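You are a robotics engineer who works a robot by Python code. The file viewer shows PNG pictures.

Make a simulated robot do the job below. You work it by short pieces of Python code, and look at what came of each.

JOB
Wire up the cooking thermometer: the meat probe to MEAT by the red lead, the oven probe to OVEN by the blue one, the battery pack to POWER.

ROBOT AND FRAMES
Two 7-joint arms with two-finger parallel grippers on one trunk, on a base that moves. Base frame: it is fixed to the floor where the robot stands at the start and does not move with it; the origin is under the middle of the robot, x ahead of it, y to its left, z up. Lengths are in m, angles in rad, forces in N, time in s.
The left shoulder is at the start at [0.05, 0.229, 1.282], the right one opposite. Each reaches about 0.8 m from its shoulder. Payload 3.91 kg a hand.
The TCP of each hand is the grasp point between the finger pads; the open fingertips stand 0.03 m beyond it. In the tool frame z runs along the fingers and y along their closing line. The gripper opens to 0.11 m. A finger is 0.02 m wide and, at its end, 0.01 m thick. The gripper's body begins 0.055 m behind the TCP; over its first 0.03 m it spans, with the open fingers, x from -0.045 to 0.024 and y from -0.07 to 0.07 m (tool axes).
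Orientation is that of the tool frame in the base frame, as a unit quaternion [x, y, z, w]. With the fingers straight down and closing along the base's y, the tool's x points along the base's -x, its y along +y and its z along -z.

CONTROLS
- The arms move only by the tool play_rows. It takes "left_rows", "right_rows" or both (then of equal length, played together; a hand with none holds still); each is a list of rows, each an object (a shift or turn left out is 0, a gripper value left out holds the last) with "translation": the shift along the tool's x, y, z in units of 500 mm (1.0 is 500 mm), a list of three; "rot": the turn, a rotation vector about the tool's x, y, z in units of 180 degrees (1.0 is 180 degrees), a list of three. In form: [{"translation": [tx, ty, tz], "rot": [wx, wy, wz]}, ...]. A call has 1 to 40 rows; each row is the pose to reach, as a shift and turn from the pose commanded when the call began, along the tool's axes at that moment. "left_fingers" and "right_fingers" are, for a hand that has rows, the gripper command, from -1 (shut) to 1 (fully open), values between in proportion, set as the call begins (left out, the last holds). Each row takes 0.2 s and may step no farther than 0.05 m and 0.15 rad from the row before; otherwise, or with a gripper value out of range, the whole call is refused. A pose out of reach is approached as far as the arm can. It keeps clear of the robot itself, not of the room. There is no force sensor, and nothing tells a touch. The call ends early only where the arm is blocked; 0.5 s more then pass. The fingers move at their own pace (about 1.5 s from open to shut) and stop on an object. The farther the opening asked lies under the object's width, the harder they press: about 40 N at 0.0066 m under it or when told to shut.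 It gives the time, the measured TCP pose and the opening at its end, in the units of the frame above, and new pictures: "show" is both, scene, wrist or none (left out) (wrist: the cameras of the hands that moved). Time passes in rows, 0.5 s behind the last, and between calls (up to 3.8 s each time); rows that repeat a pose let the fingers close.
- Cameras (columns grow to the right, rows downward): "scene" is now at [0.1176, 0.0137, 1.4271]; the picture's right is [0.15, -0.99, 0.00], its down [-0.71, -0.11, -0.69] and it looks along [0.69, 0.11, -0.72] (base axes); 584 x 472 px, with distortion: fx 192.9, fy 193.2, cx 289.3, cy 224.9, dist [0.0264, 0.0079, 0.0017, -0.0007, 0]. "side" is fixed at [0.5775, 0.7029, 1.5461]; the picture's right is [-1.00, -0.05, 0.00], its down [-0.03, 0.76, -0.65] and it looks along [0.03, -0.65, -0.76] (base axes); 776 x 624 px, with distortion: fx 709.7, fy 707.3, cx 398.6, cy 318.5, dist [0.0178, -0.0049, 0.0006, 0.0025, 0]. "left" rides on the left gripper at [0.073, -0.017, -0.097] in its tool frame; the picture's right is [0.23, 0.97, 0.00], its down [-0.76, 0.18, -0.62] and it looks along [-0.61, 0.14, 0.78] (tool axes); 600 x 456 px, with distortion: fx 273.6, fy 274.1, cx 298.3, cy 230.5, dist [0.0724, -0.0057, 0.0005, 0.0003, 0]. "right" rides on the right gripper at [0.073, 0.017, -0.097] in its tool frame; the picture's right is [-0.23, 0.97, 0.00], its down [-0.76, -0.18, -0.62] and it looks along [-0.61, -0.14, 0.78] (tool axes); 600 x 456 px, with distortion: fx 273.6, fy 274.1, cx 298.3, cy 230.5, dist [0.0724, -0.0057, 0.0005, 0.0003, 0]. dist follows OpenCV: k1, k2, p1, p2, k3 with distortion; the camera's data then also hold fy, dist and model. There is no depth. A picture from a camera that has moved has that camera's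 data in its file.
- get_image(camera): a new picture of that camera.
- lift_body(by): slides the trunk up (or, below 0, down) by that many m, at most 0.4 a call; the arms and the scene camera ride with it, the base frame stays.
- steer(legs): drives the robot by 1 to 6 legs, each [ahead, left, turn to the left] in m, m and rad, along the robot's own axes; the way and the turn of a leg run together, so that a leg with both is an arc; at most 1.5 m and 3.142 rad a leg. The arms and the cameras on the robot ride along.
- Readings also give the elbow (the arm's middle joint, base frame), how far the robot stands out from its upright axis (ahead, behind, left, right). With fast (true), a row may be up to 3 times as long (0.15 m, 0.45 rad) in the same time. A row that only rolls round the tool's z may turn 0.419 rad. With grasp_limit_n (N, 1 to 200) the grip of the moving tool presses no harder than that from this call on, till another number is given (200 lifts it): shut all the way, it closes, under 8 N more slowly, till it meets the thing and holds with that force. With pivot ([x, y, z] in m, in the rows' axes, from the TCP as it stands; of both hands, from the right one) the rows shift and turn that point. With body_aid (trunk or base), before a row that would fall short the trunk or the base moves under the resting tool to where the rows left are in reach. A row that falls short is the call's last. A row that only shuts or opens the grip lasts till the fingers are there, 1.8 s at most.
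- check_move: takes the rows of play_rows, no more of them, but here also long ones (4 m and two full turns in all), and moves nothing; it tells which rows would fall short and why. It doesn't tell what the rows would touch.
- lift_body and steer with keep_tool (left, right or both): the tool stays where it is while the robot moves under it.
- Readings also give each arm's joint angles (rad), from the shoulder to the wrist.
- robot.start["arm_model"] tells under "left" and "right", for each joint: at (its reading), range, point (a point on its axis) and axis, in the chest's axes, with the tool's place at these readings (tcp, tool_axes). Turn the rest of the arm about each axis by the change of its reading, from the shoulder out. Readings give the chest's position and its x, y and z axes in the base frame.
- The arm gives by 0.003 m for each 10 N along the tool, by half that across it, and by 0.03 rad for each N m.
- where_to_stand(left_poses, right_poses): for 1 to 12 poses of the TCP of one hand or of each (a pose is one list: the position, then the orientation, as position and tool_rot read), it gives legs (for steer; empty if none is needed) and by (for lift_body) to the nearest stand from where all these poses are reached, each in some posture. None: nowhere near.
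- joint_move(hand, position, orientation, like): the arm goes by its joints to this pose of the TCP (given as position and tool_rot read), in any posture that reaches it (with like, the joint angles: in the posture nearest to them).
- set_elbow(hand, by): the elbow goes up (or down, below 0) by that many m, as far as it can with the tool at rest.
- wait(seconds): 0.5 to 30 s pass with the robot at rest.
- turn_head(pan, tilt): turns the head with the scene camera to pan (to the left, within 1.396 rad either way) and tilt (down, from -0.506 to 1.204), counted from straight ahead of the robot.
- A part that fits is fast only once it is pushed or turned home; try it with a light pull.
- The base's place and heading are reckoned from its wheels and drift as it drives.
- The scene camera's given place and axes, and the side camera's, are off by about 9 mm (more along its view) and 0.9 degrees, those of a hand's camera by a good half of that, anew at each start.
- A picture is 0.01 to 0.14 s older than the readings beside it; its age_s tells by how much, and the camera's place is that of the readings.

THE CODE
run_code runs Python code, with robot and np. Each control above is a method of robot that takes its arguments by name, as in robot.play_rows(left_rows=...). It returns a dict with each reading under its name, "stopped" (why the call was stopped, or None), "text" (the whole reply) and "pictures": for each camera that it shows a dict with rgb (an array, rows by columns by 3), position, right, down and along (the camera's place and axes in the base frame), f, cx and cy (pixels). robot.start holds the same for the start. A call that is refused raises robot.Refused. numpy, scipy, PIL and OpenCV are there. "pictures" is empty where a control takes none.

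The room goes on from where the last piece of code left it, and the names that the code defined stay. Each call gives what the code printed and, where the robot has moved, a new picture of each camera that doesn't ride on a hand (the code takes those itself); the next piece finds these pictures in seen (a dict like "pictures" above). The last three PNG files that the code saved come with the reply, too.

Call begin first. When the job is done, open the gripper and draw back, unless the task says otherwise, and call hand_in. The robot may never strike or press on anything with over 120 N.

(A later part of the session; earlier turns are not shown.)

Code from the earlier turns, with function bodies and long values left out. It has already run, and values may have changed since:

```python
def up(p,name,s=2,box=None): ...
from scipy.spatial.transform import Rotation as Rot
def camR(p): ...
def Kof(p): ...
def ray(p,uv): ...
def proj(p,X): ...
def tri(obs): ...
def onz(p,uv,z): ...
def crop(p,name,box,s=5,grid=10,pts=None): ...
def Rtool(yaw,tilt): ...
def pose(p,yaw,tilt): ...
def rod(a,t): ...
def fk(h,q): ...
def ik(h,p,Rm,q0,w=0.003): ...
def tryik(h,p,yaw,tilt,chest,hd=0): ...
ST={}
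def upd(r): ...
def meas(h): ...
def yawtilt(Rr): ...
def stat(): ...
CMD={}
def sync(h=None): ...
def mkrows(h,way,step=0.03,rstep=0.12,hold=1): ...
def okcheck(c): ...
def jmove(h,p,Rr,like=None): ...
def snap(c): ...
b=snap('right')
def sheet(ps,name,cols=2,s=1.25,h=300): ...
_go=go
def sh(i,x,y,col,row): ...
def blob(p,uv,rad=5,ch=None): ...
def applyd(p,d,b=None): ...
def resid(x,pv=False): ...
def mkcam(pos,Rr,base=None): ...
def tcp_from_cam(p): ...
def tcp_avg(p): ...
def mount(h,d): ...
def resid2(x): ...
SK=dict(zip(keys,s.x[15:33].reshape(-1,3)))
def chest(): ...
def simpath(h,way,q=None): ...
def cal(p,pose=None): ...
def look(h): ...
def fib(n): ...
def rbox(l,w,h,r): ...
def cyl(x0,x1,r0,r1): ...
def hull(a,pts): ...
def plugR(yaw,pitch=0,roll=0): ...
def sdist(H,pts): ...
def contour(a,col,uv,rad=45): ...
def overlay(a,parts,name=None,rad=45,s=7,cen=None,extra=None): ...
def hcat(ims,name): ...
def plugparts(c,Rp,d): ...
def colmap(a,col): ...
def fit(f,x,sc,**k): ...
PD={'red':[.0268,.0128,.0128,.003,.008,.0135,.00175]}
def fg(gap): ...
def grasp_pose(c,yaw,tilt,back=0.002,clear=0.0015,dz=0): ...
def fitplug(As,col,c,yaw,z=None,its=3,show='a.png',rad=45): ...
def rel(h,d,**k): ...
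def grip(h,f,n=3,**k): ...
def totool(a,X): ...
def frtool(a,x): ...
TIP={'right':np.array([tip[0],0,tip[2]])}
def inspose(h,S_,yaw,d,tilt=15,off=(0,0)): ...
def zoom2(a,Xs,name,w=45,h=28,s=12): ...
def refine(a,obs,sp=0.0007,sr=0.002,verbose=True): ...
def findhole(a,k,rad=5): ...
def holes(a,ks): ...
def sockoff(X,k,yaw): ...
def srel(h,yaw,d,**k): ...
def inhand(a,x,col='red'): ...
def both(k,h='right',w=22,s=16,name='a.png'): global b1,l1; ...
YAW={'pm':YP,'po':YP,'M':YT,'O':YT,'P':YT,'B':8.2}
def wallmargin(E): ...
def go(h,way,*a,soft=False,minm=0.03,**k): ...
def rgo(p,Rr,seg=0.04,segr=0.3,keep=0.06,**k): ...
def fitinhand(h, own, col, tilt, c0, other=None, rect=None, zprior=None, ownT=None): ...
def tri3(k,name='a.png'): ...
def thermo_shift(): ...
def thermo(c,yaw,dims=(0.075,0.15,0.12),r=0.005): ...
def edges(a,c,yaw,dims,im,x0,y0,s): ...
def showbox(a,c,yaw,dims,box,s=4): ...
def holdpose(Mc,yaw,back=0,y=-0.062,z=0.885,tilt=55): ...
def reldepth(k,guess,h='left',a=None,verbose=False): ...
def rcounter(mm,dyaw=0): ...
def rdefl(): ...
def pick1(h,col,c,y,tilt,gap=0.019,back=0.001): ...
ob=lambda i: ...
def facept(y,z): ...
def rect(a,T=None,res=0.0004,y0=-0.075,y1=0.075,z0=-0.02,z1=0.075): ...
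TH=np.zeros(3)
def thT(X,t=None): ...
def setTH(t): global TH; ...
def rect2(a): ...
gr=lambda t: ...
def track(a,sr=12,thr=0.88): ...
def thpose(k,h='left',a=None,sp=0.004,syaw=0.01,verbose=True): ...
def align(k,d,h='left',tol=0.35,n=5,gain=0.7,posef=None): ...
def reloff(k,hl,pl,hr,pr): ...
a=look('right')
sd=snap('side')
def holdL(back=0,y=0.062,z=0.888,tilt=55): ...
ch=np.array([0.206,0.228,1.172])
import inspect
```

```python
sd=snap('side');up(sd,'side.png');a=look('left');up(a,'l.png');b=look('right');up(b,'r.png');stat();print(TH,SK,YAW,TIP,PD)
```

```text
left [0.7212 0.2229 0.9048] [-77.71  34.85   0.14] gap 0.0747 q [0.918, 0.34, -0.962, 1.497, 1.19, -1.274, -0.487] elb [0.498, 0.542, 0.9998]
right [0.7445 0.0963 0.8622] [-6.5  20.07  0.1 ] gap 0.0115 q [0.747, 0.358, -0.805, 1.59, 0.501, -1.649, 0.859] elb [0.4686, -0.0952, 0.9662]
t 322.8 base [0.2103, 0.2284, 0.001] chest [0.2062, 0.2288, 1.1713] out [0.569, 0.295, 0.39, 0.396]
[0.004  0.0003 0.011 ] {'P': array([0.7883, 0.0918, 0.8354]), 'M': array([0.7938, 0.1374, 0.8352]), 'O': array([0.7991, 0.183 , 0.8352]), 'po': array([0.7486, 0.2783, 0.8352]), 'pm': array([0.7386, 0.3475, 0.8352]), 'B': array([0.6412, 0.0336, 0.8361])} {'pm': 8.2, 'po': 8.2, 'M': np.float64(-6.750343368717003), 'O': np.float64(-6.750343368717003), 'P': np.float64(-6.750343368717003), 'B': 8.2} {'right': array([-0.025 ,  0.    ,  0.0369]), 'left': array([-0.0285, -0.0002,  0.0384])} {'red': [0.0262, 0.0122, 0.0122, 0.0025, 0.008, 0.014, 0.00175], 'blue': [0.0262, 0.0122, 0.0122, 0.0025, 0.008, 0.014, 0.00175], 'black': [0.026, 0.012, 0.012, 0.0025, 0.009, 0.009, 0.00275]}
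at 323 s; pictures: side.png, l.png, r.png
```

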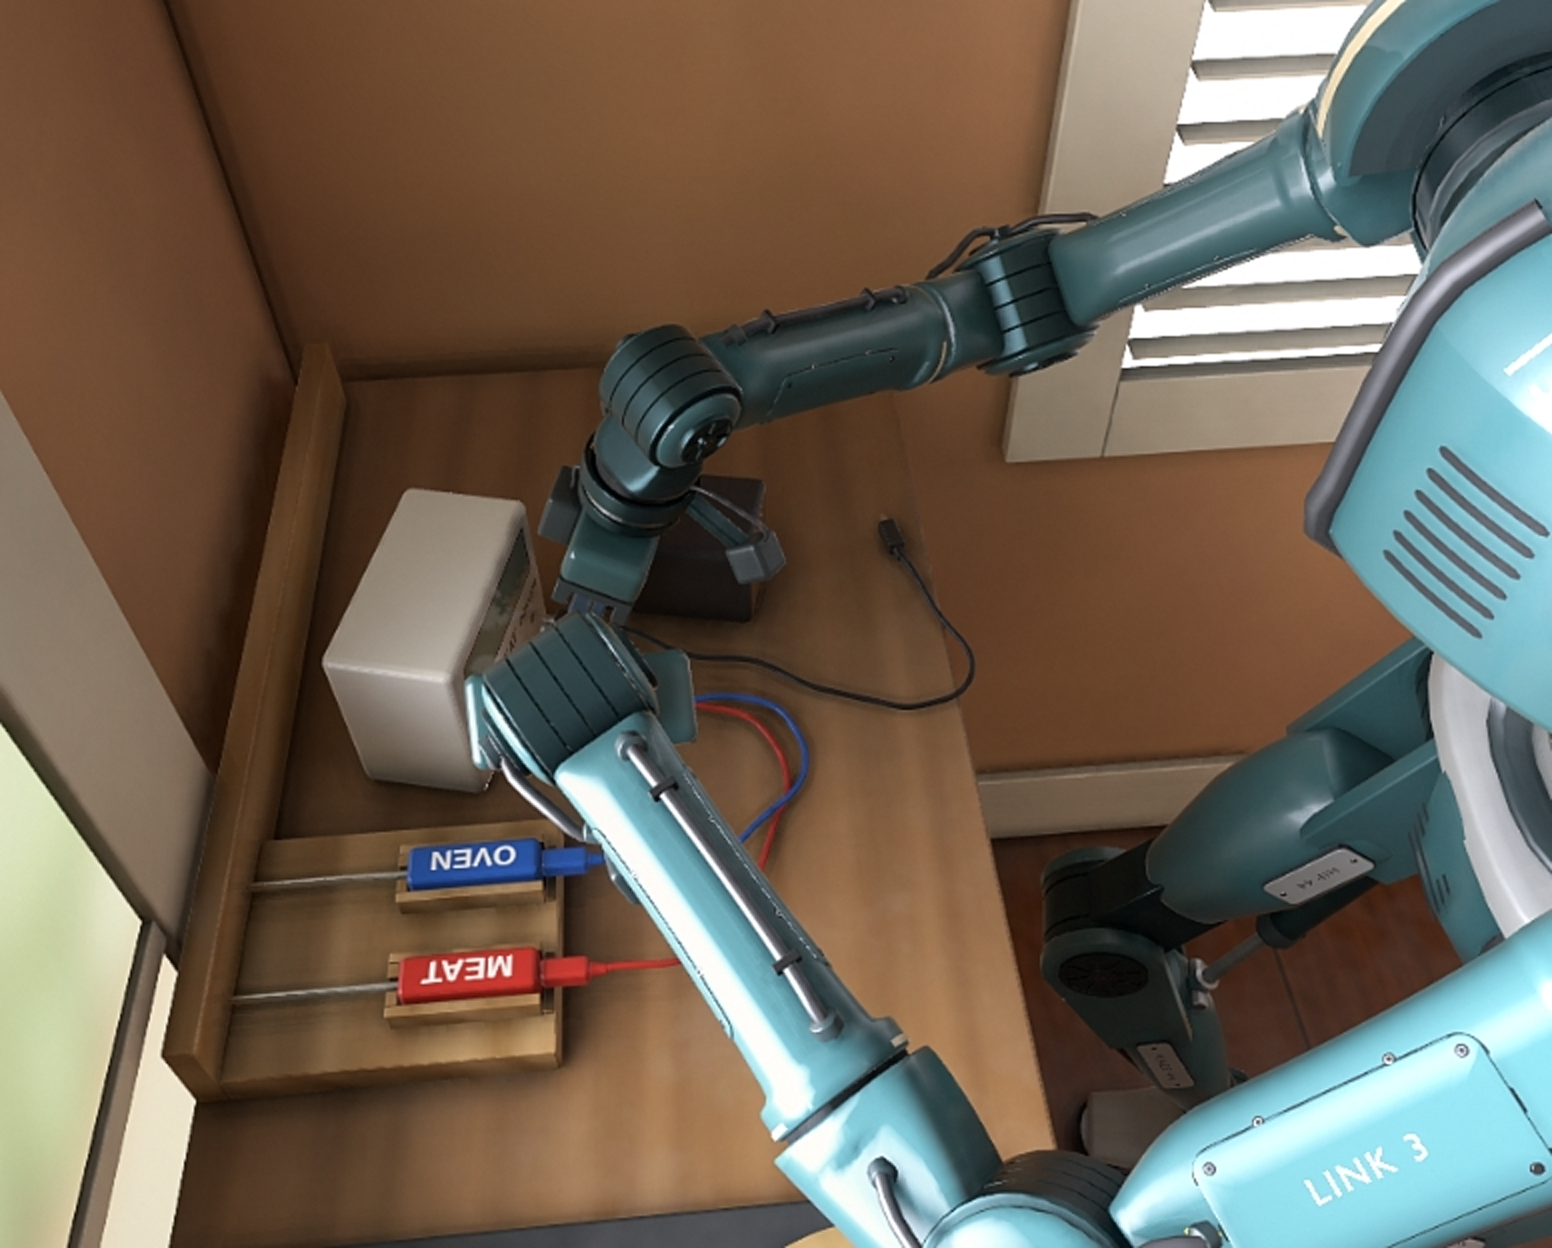

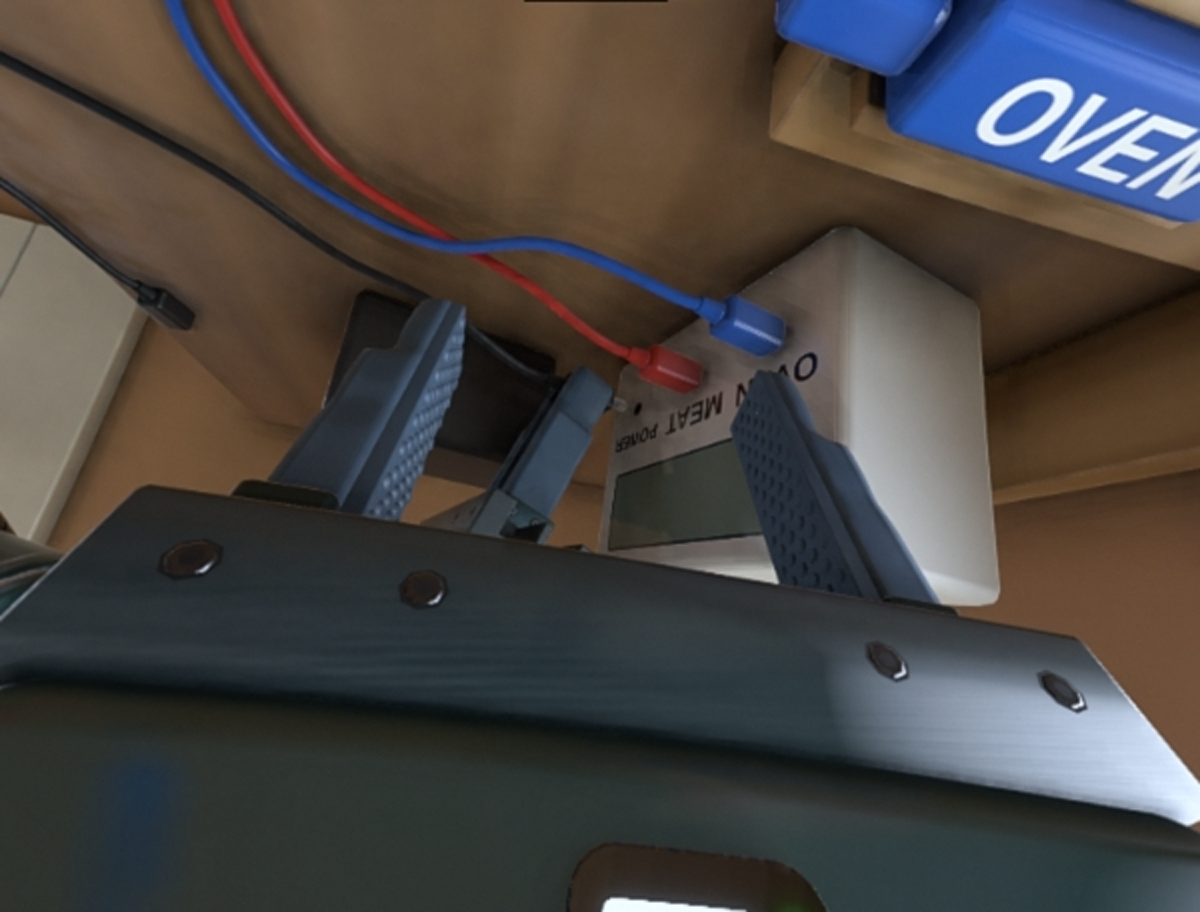

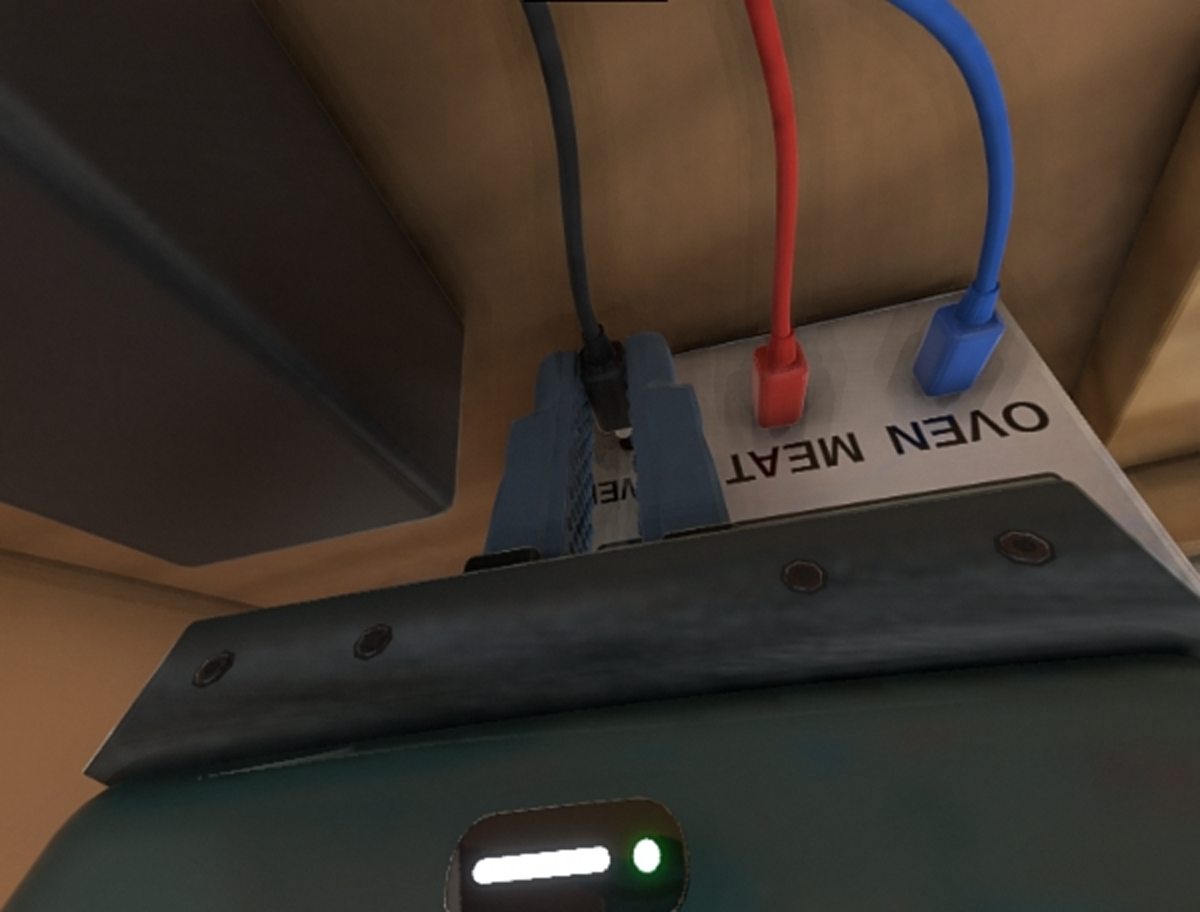

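```python
srel('right',YAW['P'],[-13,0,2])
rel('left',[0,0.02,0.05])
sc=snap('scene');up(sc,'sc.png');stat()
print([k for k in ST.keys()])
for h,(p,yaw,tilt) in [('left',(holdL()[0],YAW['M']-90,55))]:
    for hd in(-6,-8,-10,-12):
        for cx in(0.206,0.19):
            q,e,mg=tryik(h,p,yaw,tilt,np.array([cx,0.228,1.172]),hd);print(hd,cx,round(e,4),round(mg,3))
```

```text
left [0.7213 0.2432 0.9537] [-77.71  34.85   0.14] gap 0.0747 q [0.991, 0.394, -0.93, 1.566, 1.265, -1.354, -0.447] elb [0.5043, 0.5618, 1.0216]
right [0.7302 0.0991 0.8646] [-6.37 20.18  0.2 ] gap 0.0115 q [0.723, 0.368, -0.805, 1.651, 0.496, -1.679, 0.885] elb [0.4597, -0.0981, 0.9591]
t 324.7 base [0.2103, 0.2284, 0.001] chest [0.2062, 0.2288, 1.1712] out [0.57, 0.295, 0.406, 0.398]
['stopped', 'time', 'left_position', 'left_tool_rot', 'left_finger_gap', 'left_joint angles', 'left_elbow', 'right_position', 'right_tool_rot', 'right_finger_gap', 'right_joint angles', 'right_elbow', 'trunk travel left (down, up)', 'robot x, y, heading', 'stands out', 'chest position', 'chest axes', 'head pan, tilt', 'taken', "left joints allow a turn about the tool's z of", "right joints allow a turn about the tool's z of", 'stopped in row 5 (right hand)']
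-6 0.206 0.0064 0.102
-6 0.19 0.046 0.097
-8 0.206 0.0 0.36
-8 0.19 0.0257 0.098
-10 0.206 0.0 0.509
-10 0.19 0.0056 0.103
-12 0.206 0.0 0.616
-12 0.19 0.0 0.364
at 325 s; pictures: scene, side, sc.png
```

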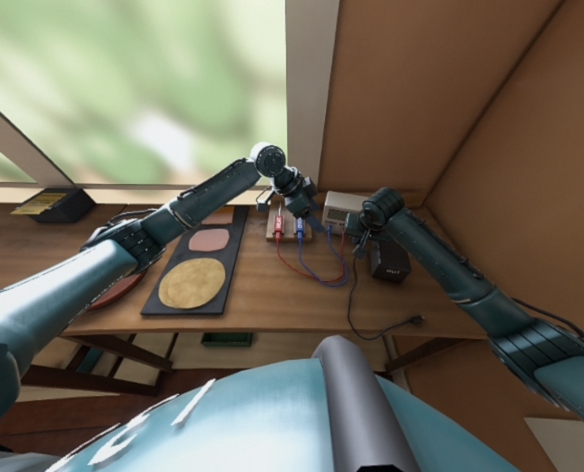

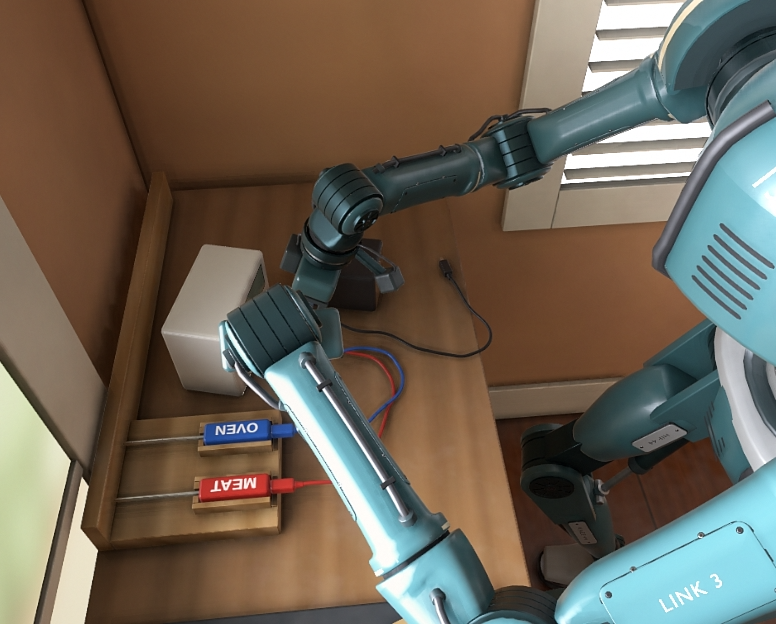

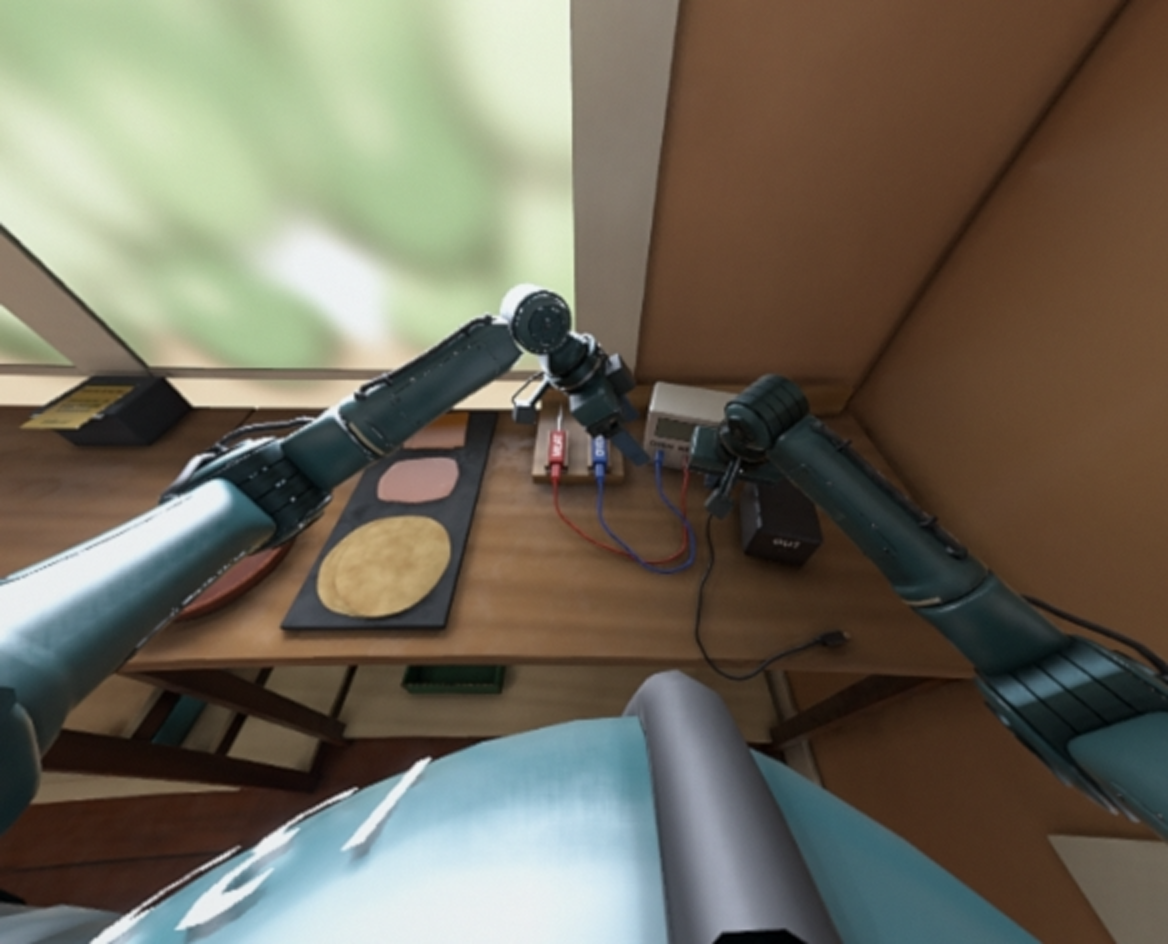

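```python
r=upd(robot.steer(legs=[[0,0,-0.19]],keep_tool='both'));print(r['text'][:300]);upd(robot.wait(seconds=1));sync();stat();print(wallmargin(ST['right_elbow']))
r=thpose('P','right');up(r,'r.png')
a=look('right');print('rawoff',sockoff(frtool(a,TIP['right']),'P',YAW['P']), (r['T'][0]-a['T'][0])*1000)
```

```text
time: 326.9
left_position: [0.7225, 0.2451, 0.9544]
left_tool_rot: [0.599, 0.742, -0.19, 0.235]
left_finger_gap: 0.0747
left_joint angles: [0.874, 0.663, -0.82, 1.768, 1.286, -1.33, -0.351]
left_elbow: [0.5286, 0.5817, 1.0213]
right_position: [0.7311, 0.1004, 0.863]
right_tool_rot: [0.055, 0.983, -0
left [0.7225 0.2451 0.9544] [-77.83  35.17  -0.02] gap 0.0747 q [0.874, 0.663, -0.82, 1.766, 1.286, -1.33, -0.353] elb [0.5286, 0.5817, 1.0213]
right [0.7311 0.1001 0.8629] [-6.41 20.19 -0.02] gap 0.0115 q [0.824, 0.134, -0.908, 1.435, 0.464, -1.618, 0.791] elb [0.4409, -0.0753, 0.9706]
t 327.9 base [0.2013, 0.2311, -0.184] chest [0.2062, 0.2288, 1.1712] out [0.564, 0.295, 0.483, 0.324]
0.12637400000000004
off [-20.11   1.59   1.72] relyaw 0.29 ['Ov', 'V', 'EN', 'ME'] res 0.07 defl [0.1 0.1 0.6] [-6.45 20.11 -0.01]
rawoff [-21.4545   1.7758   2.1243] [ 1.3113 -0.3293 -0.4072]
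at 328 s; pictures: scene, side, r.png
```

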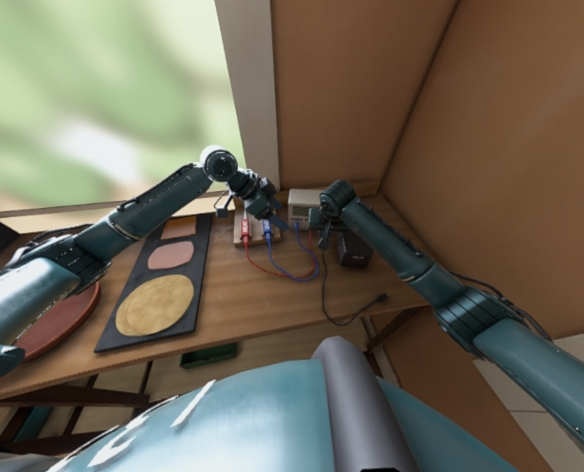

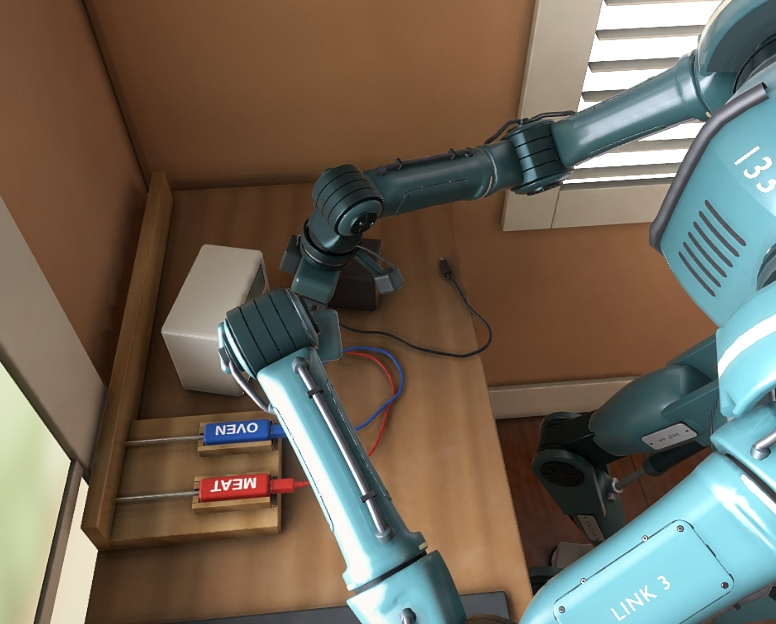

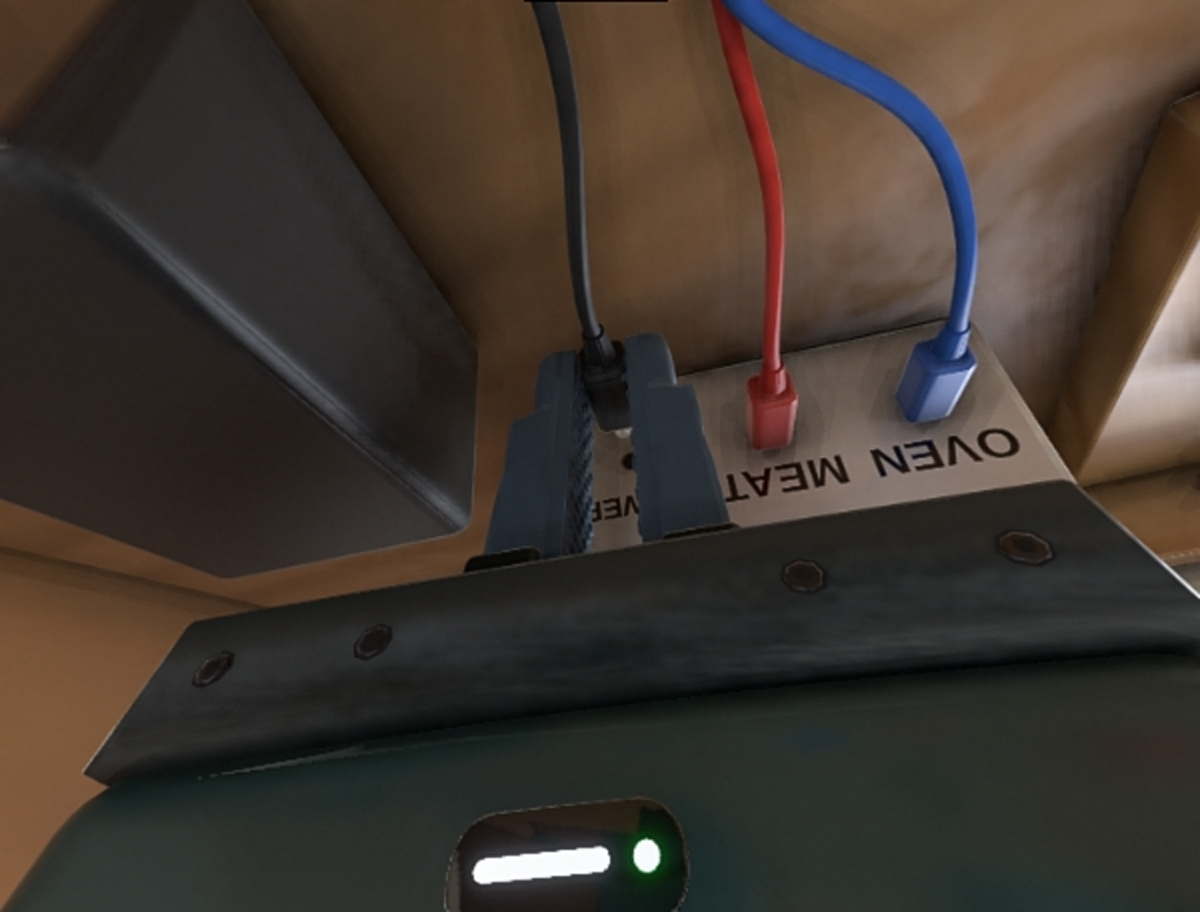

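```python
grip('left',fg(0.104),1)
go('left',[((0.78,0.30,0.97),Rtool(-90,45)),holdL(0.06)],step=0.025)
stat();a=look('left');up(a,'l.png');print(holdL())
```

```text
left [0.8447 0.2444 0.9199] [-96.86  55.13   0.01] gap 0.1041 q [1.052, 0.332, -0.679, 0.707, 1.684, -1.414, -1.438] elb [0.5758, 0.4792, 1.0395]
right [0.7312 0.1    0.8629] [-6.41 20.19 -0.02] gap 0.0115 q [0.824, 0.134, -0.908, 1.435, 0.464, -1.618, 0.791] elb [0.4409, -0.0753, 0.9706]
t 330.9 base [0.2013, 0.2311, -0.184] chest [0.2062, 0.2287, 1.1712] out [0.693, 0.295, 0.385, 0.324]
(array([0.8408, 0.1943, 0.888 ]), Rotation.from_matrix(array([[ 0.0674,  0.9931, -0.0963],
                            [ 0.5696, -0.1175, -0.8135],
                            [-0.8192,  0.    , -0.5736]])))
at 331 s; pictures: scene, side, l.png
```

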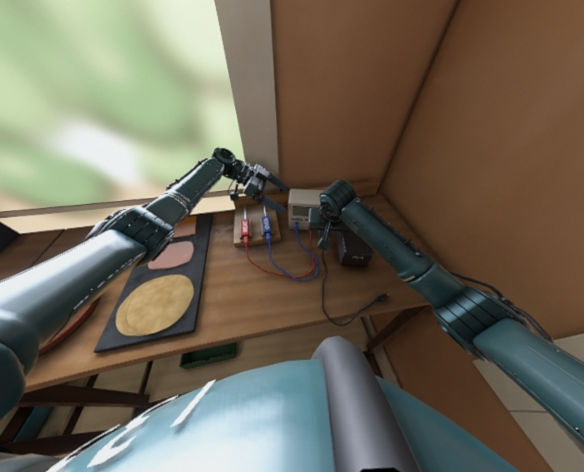

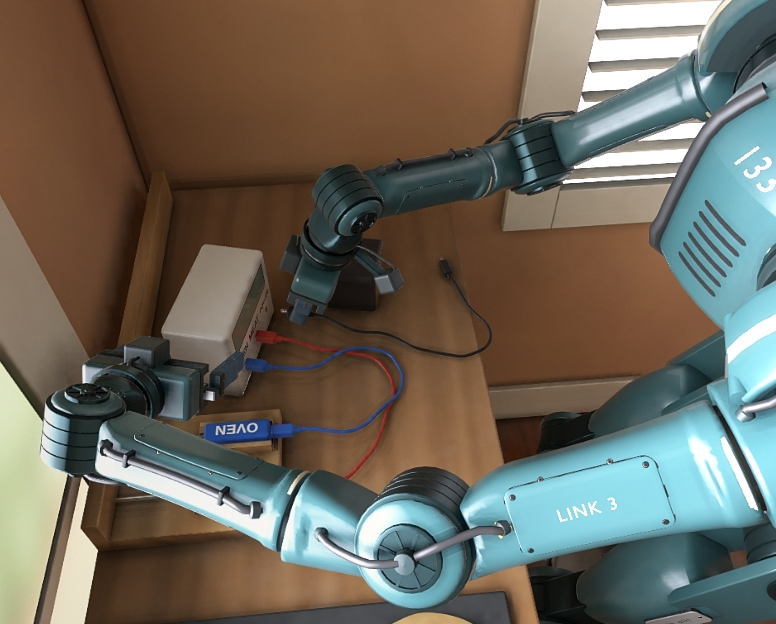

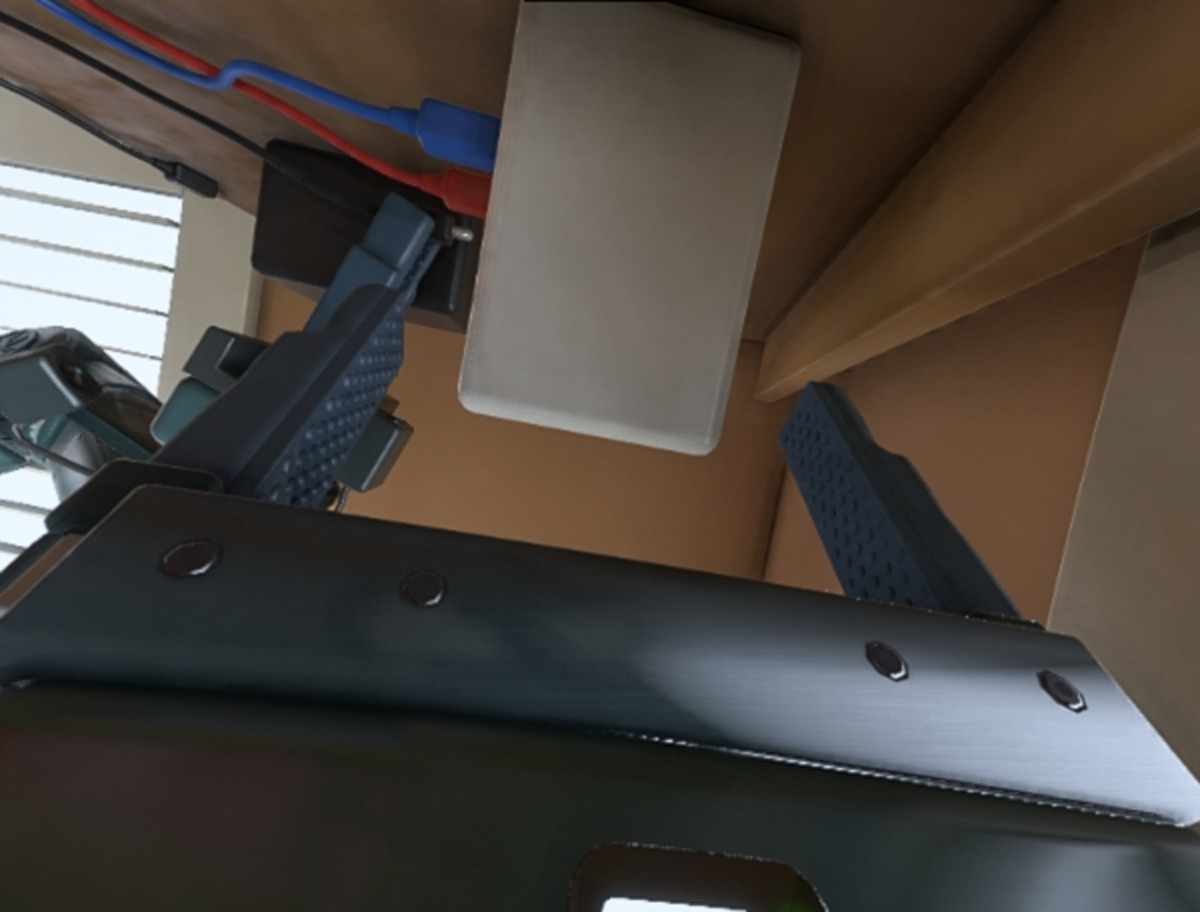

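```python
go('left',holdL(),step=0.015)
print(grip('left',-1,4,grasp_limit_n=35))
stat();r=thpose('P','right');a=look('left');up(a,'l.png');print(thermo_shift())
def ldefl():
    a=look('left');print('left defl',np.round(plugR(YAW['P']).inv().apply(a['T'][0]-CMD['left'][0])*1000,1),yawtilt(a['T'][1]),yawtilt(CMD['left'][1]))
def lcounter(mm,dyaw=0):
    p,Rr=CMD['left'];go('left',(p-plugR(YAW['P']).apply([mm/1000,0,0]),Rot.from_euler('z',dyaw,degrees=True)*Rr),step=0.001,hold=1)
ldefl()
```

```text
0.0798
left [0.84   0.1938 0.8856] [-96.86  55.13   0.01] gap 0.0798 q [1.052, 0.201, -0.693, 0.579, 1.644, -1.33, -1.492] elb [0.574, 0.4421, 1.0343]
right [0.7311 0.1    0.8629] [-6.41 20.19 -0.02] gap 0.0115 q [0.824, 0.134, -0.908, 1.435, 0.464, -1.62, 0.791] elb [0.4409, -0.0753, 0.9706]
t 334.0 base [0.2013, 0.2311, -0.184] chest [0.2062, 0.2288, 1.1712] out [0.685, 0.295, 0.345, 0.324]
off [-20.34   1.2    1.77] relyaw 0.53 ['Ov', 'EN', 'ME'] res 0.08 defl [0.2 0.  0.6] [-6.45 20.11 -0.01]
[[8.31, -22.78], [-2.37, -0.26], [4.84, 1.02]]
left defl [-1.  -0.7 -2.2] [-96.76  55.04   0.13] [-96.75  55.     0.  ]
at 334 s; pictures: scene, side, l.png
```

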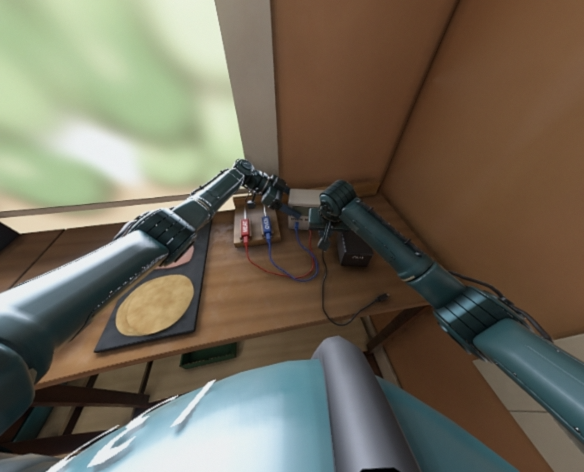

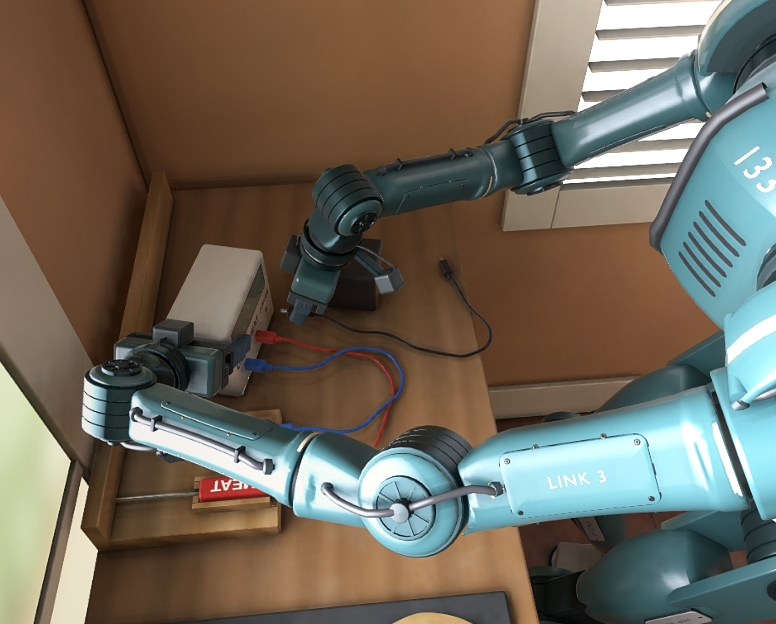

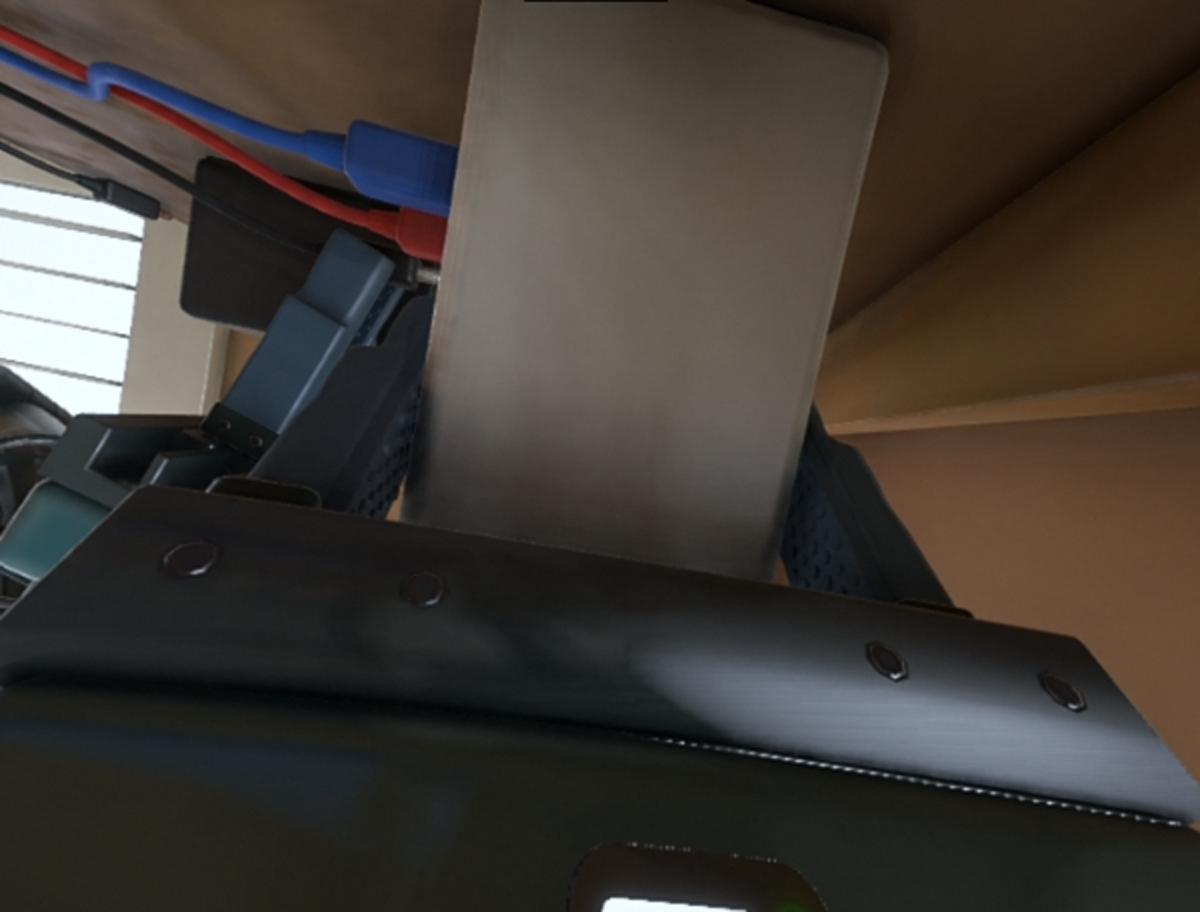

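```python
srel('right',YAW['P'],[12,-1,-1.5])
r=align('P',-3.0,'right')
def pv(r,k='P',name='a.png',h='right'):
    return zoom2(r,np.array([SK[k],frtool(r,TIP[h])]),name,w=30,h=24,s=14)
up(r,'r.png');pv(r)
```

```text
off [-9.03  0.23  0.21] relyaw 0.37 ['Ov', 'EN', 'ME', 'AT'] res 0.11 defl [0.5 1.  0.6] [-6.52 20.16 -0.09]
off [-4.68  0.75 -0.13] relyaw 0.34 ['Ov', 'EN', 'ME', 'AT'] res 0.12 defl [ 0.9  0.7 -0.8] [-6.52 20.1  -0.15]
off [-3.12 -0.1  -0.28] relyaw 0.52 ['Ov', 'EN', 'ME', 'AT'] res 0.11 defl [ 1.3  0.6 -0. ] [-6.46 20.19 -0.01]
at 336 s; pictures: scene, side, r.png, a.png
```

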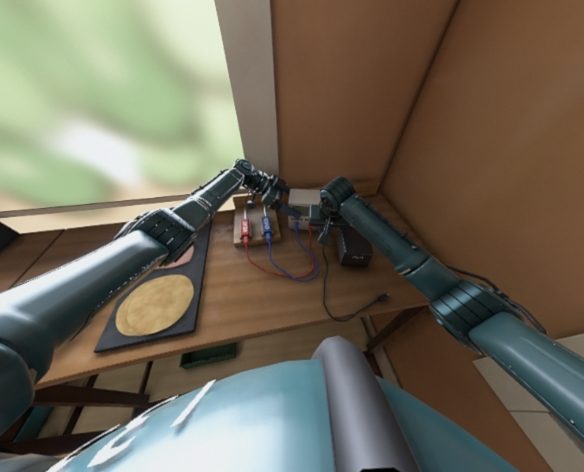

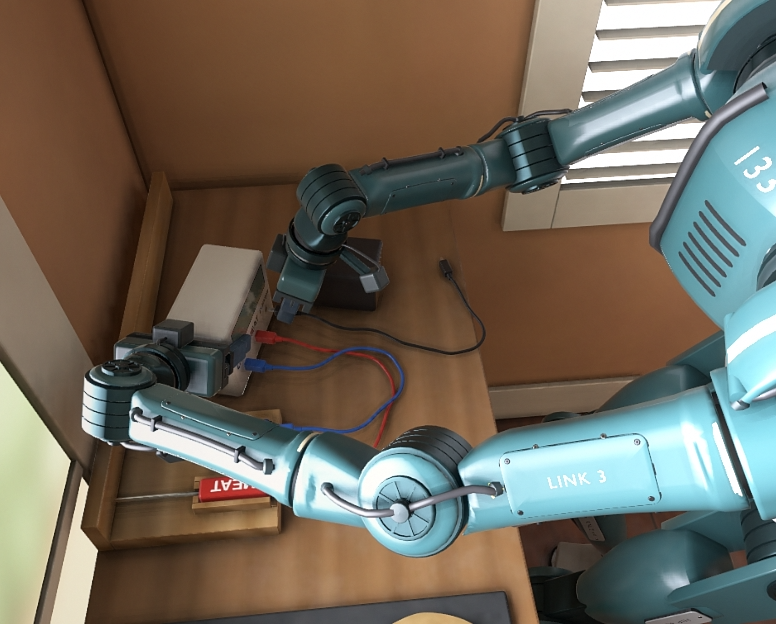

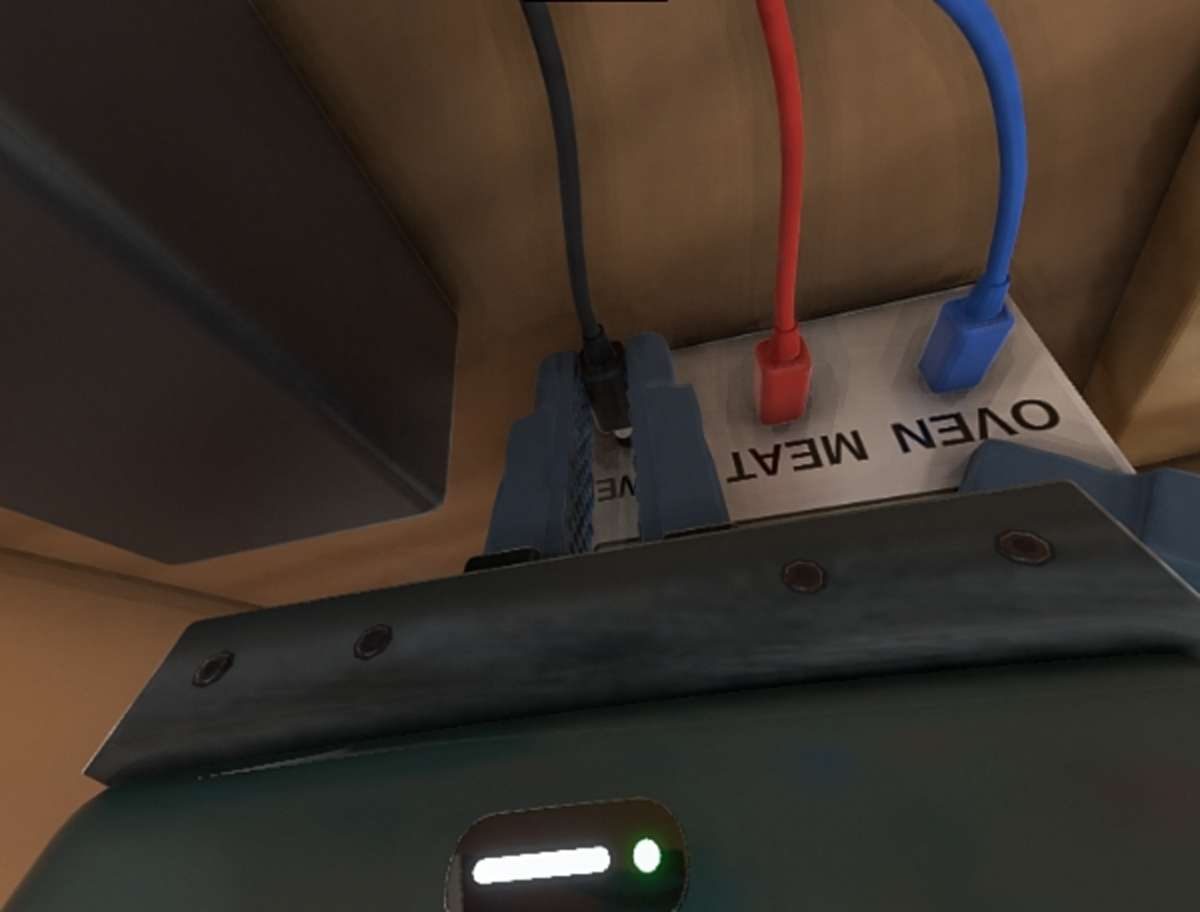

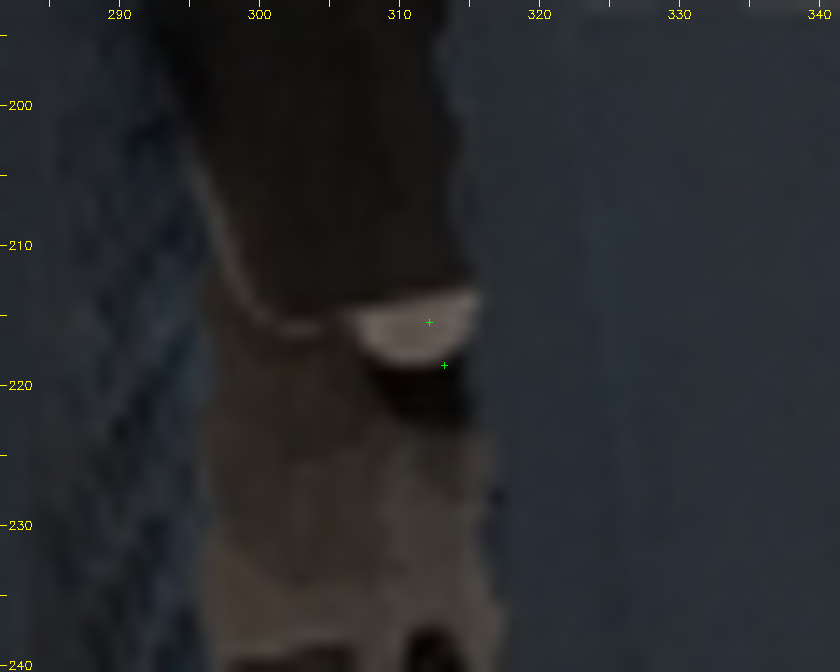

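```python
for i in range(3):
    srel('right',YAW['P'],[2,0,0],hold=1);r=thpose('P','right')
ldefl();pv(r)
```

```text
off [-2.15  0.02 -0.22] relyaw 0.48 ['Ov', 'EN', 'ME', 'AT'] res 0.11 defl [ 0.2 -0.9 -0.3] [-6.42 20.15 -0.06]
off [-0.08  0.35 -0.1 ] relyaw 0.43 ['Ov', 'EN', 'ME', 'AT'] res 0.1 defl [0.7 0.4 0.1] [-6.51 20.   -0.08]
off [ 1.07  0.36 -0.04] relyaw 0.27 ['Ov', 'EN', 'ME', 'AT'] res 0.1 defl [ 0.3  0.7 -0. ] [-6.4  19.83 -0.09]
left defl [-0.  -0.6 -1.9] [-96.52  55.     0.02] [-96.75  55.     0.  ]
at 338 s; pictures: scene, side, a.png
```

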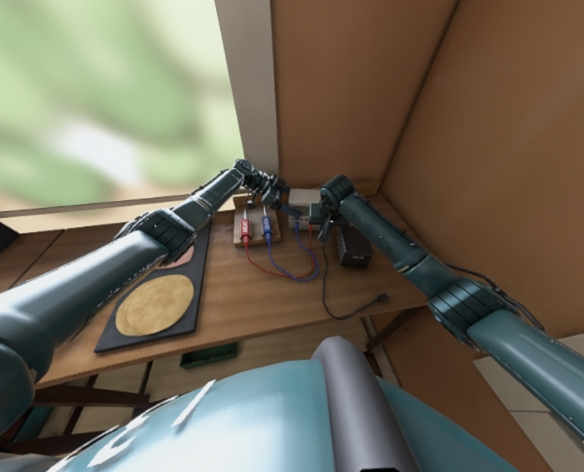

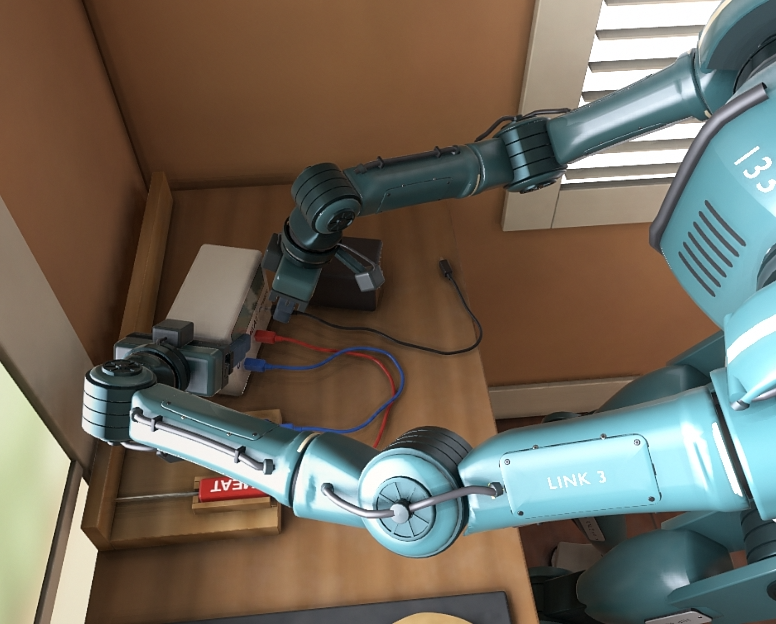

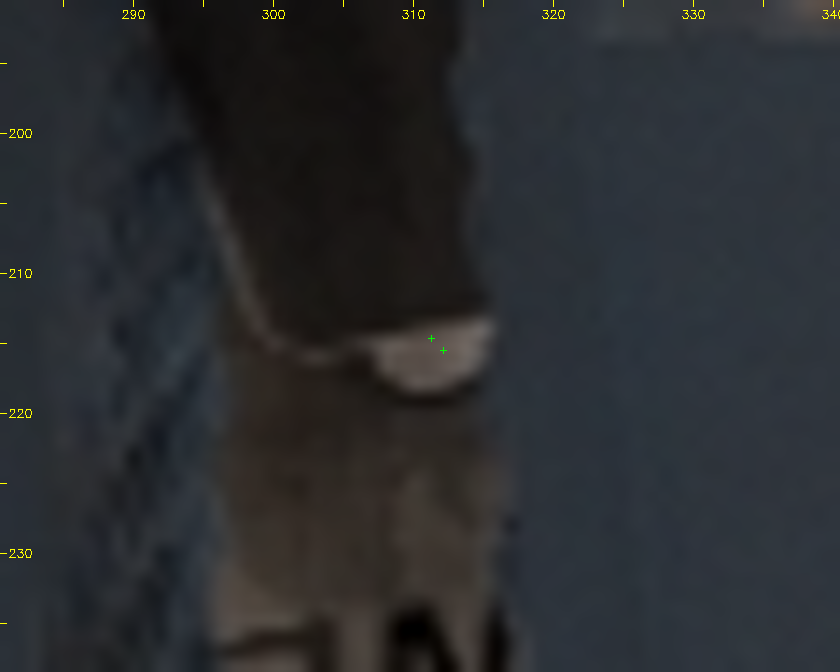

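```python
for i in range(2):
    srel('right',YAW['P'],[1.5,0,0],hold=1);r=thpose('P','right');ldefl()
pv(r)
```

```text
off [ 1.65  0.42 -0.14] relyaw 0.19 ['Ov', 'EN', 'ME', 'AT'] res 0.11 defl [-0.1  0.7 -0.1] [-6.5  19.74 -0.08]
left defl [-0.7 -1.1 -2.1] [-96.42  54.96   0.05] [-96.75  55.     0.  ]
off [ 2.53  0.47 -0.22] relyaw 0.01 ['Ov', 'EN', 'ME', 'AT'] res 0.12 defl [-0.1  0.4  0.5] [-6.51 19.78 -0.09]
left defl [ 0.8 -0.3 -2.2] [-96.29  54.98   0.04] [-96.75  55.     0.  ]
at 339 s; pictures: scene, side, a.png
```

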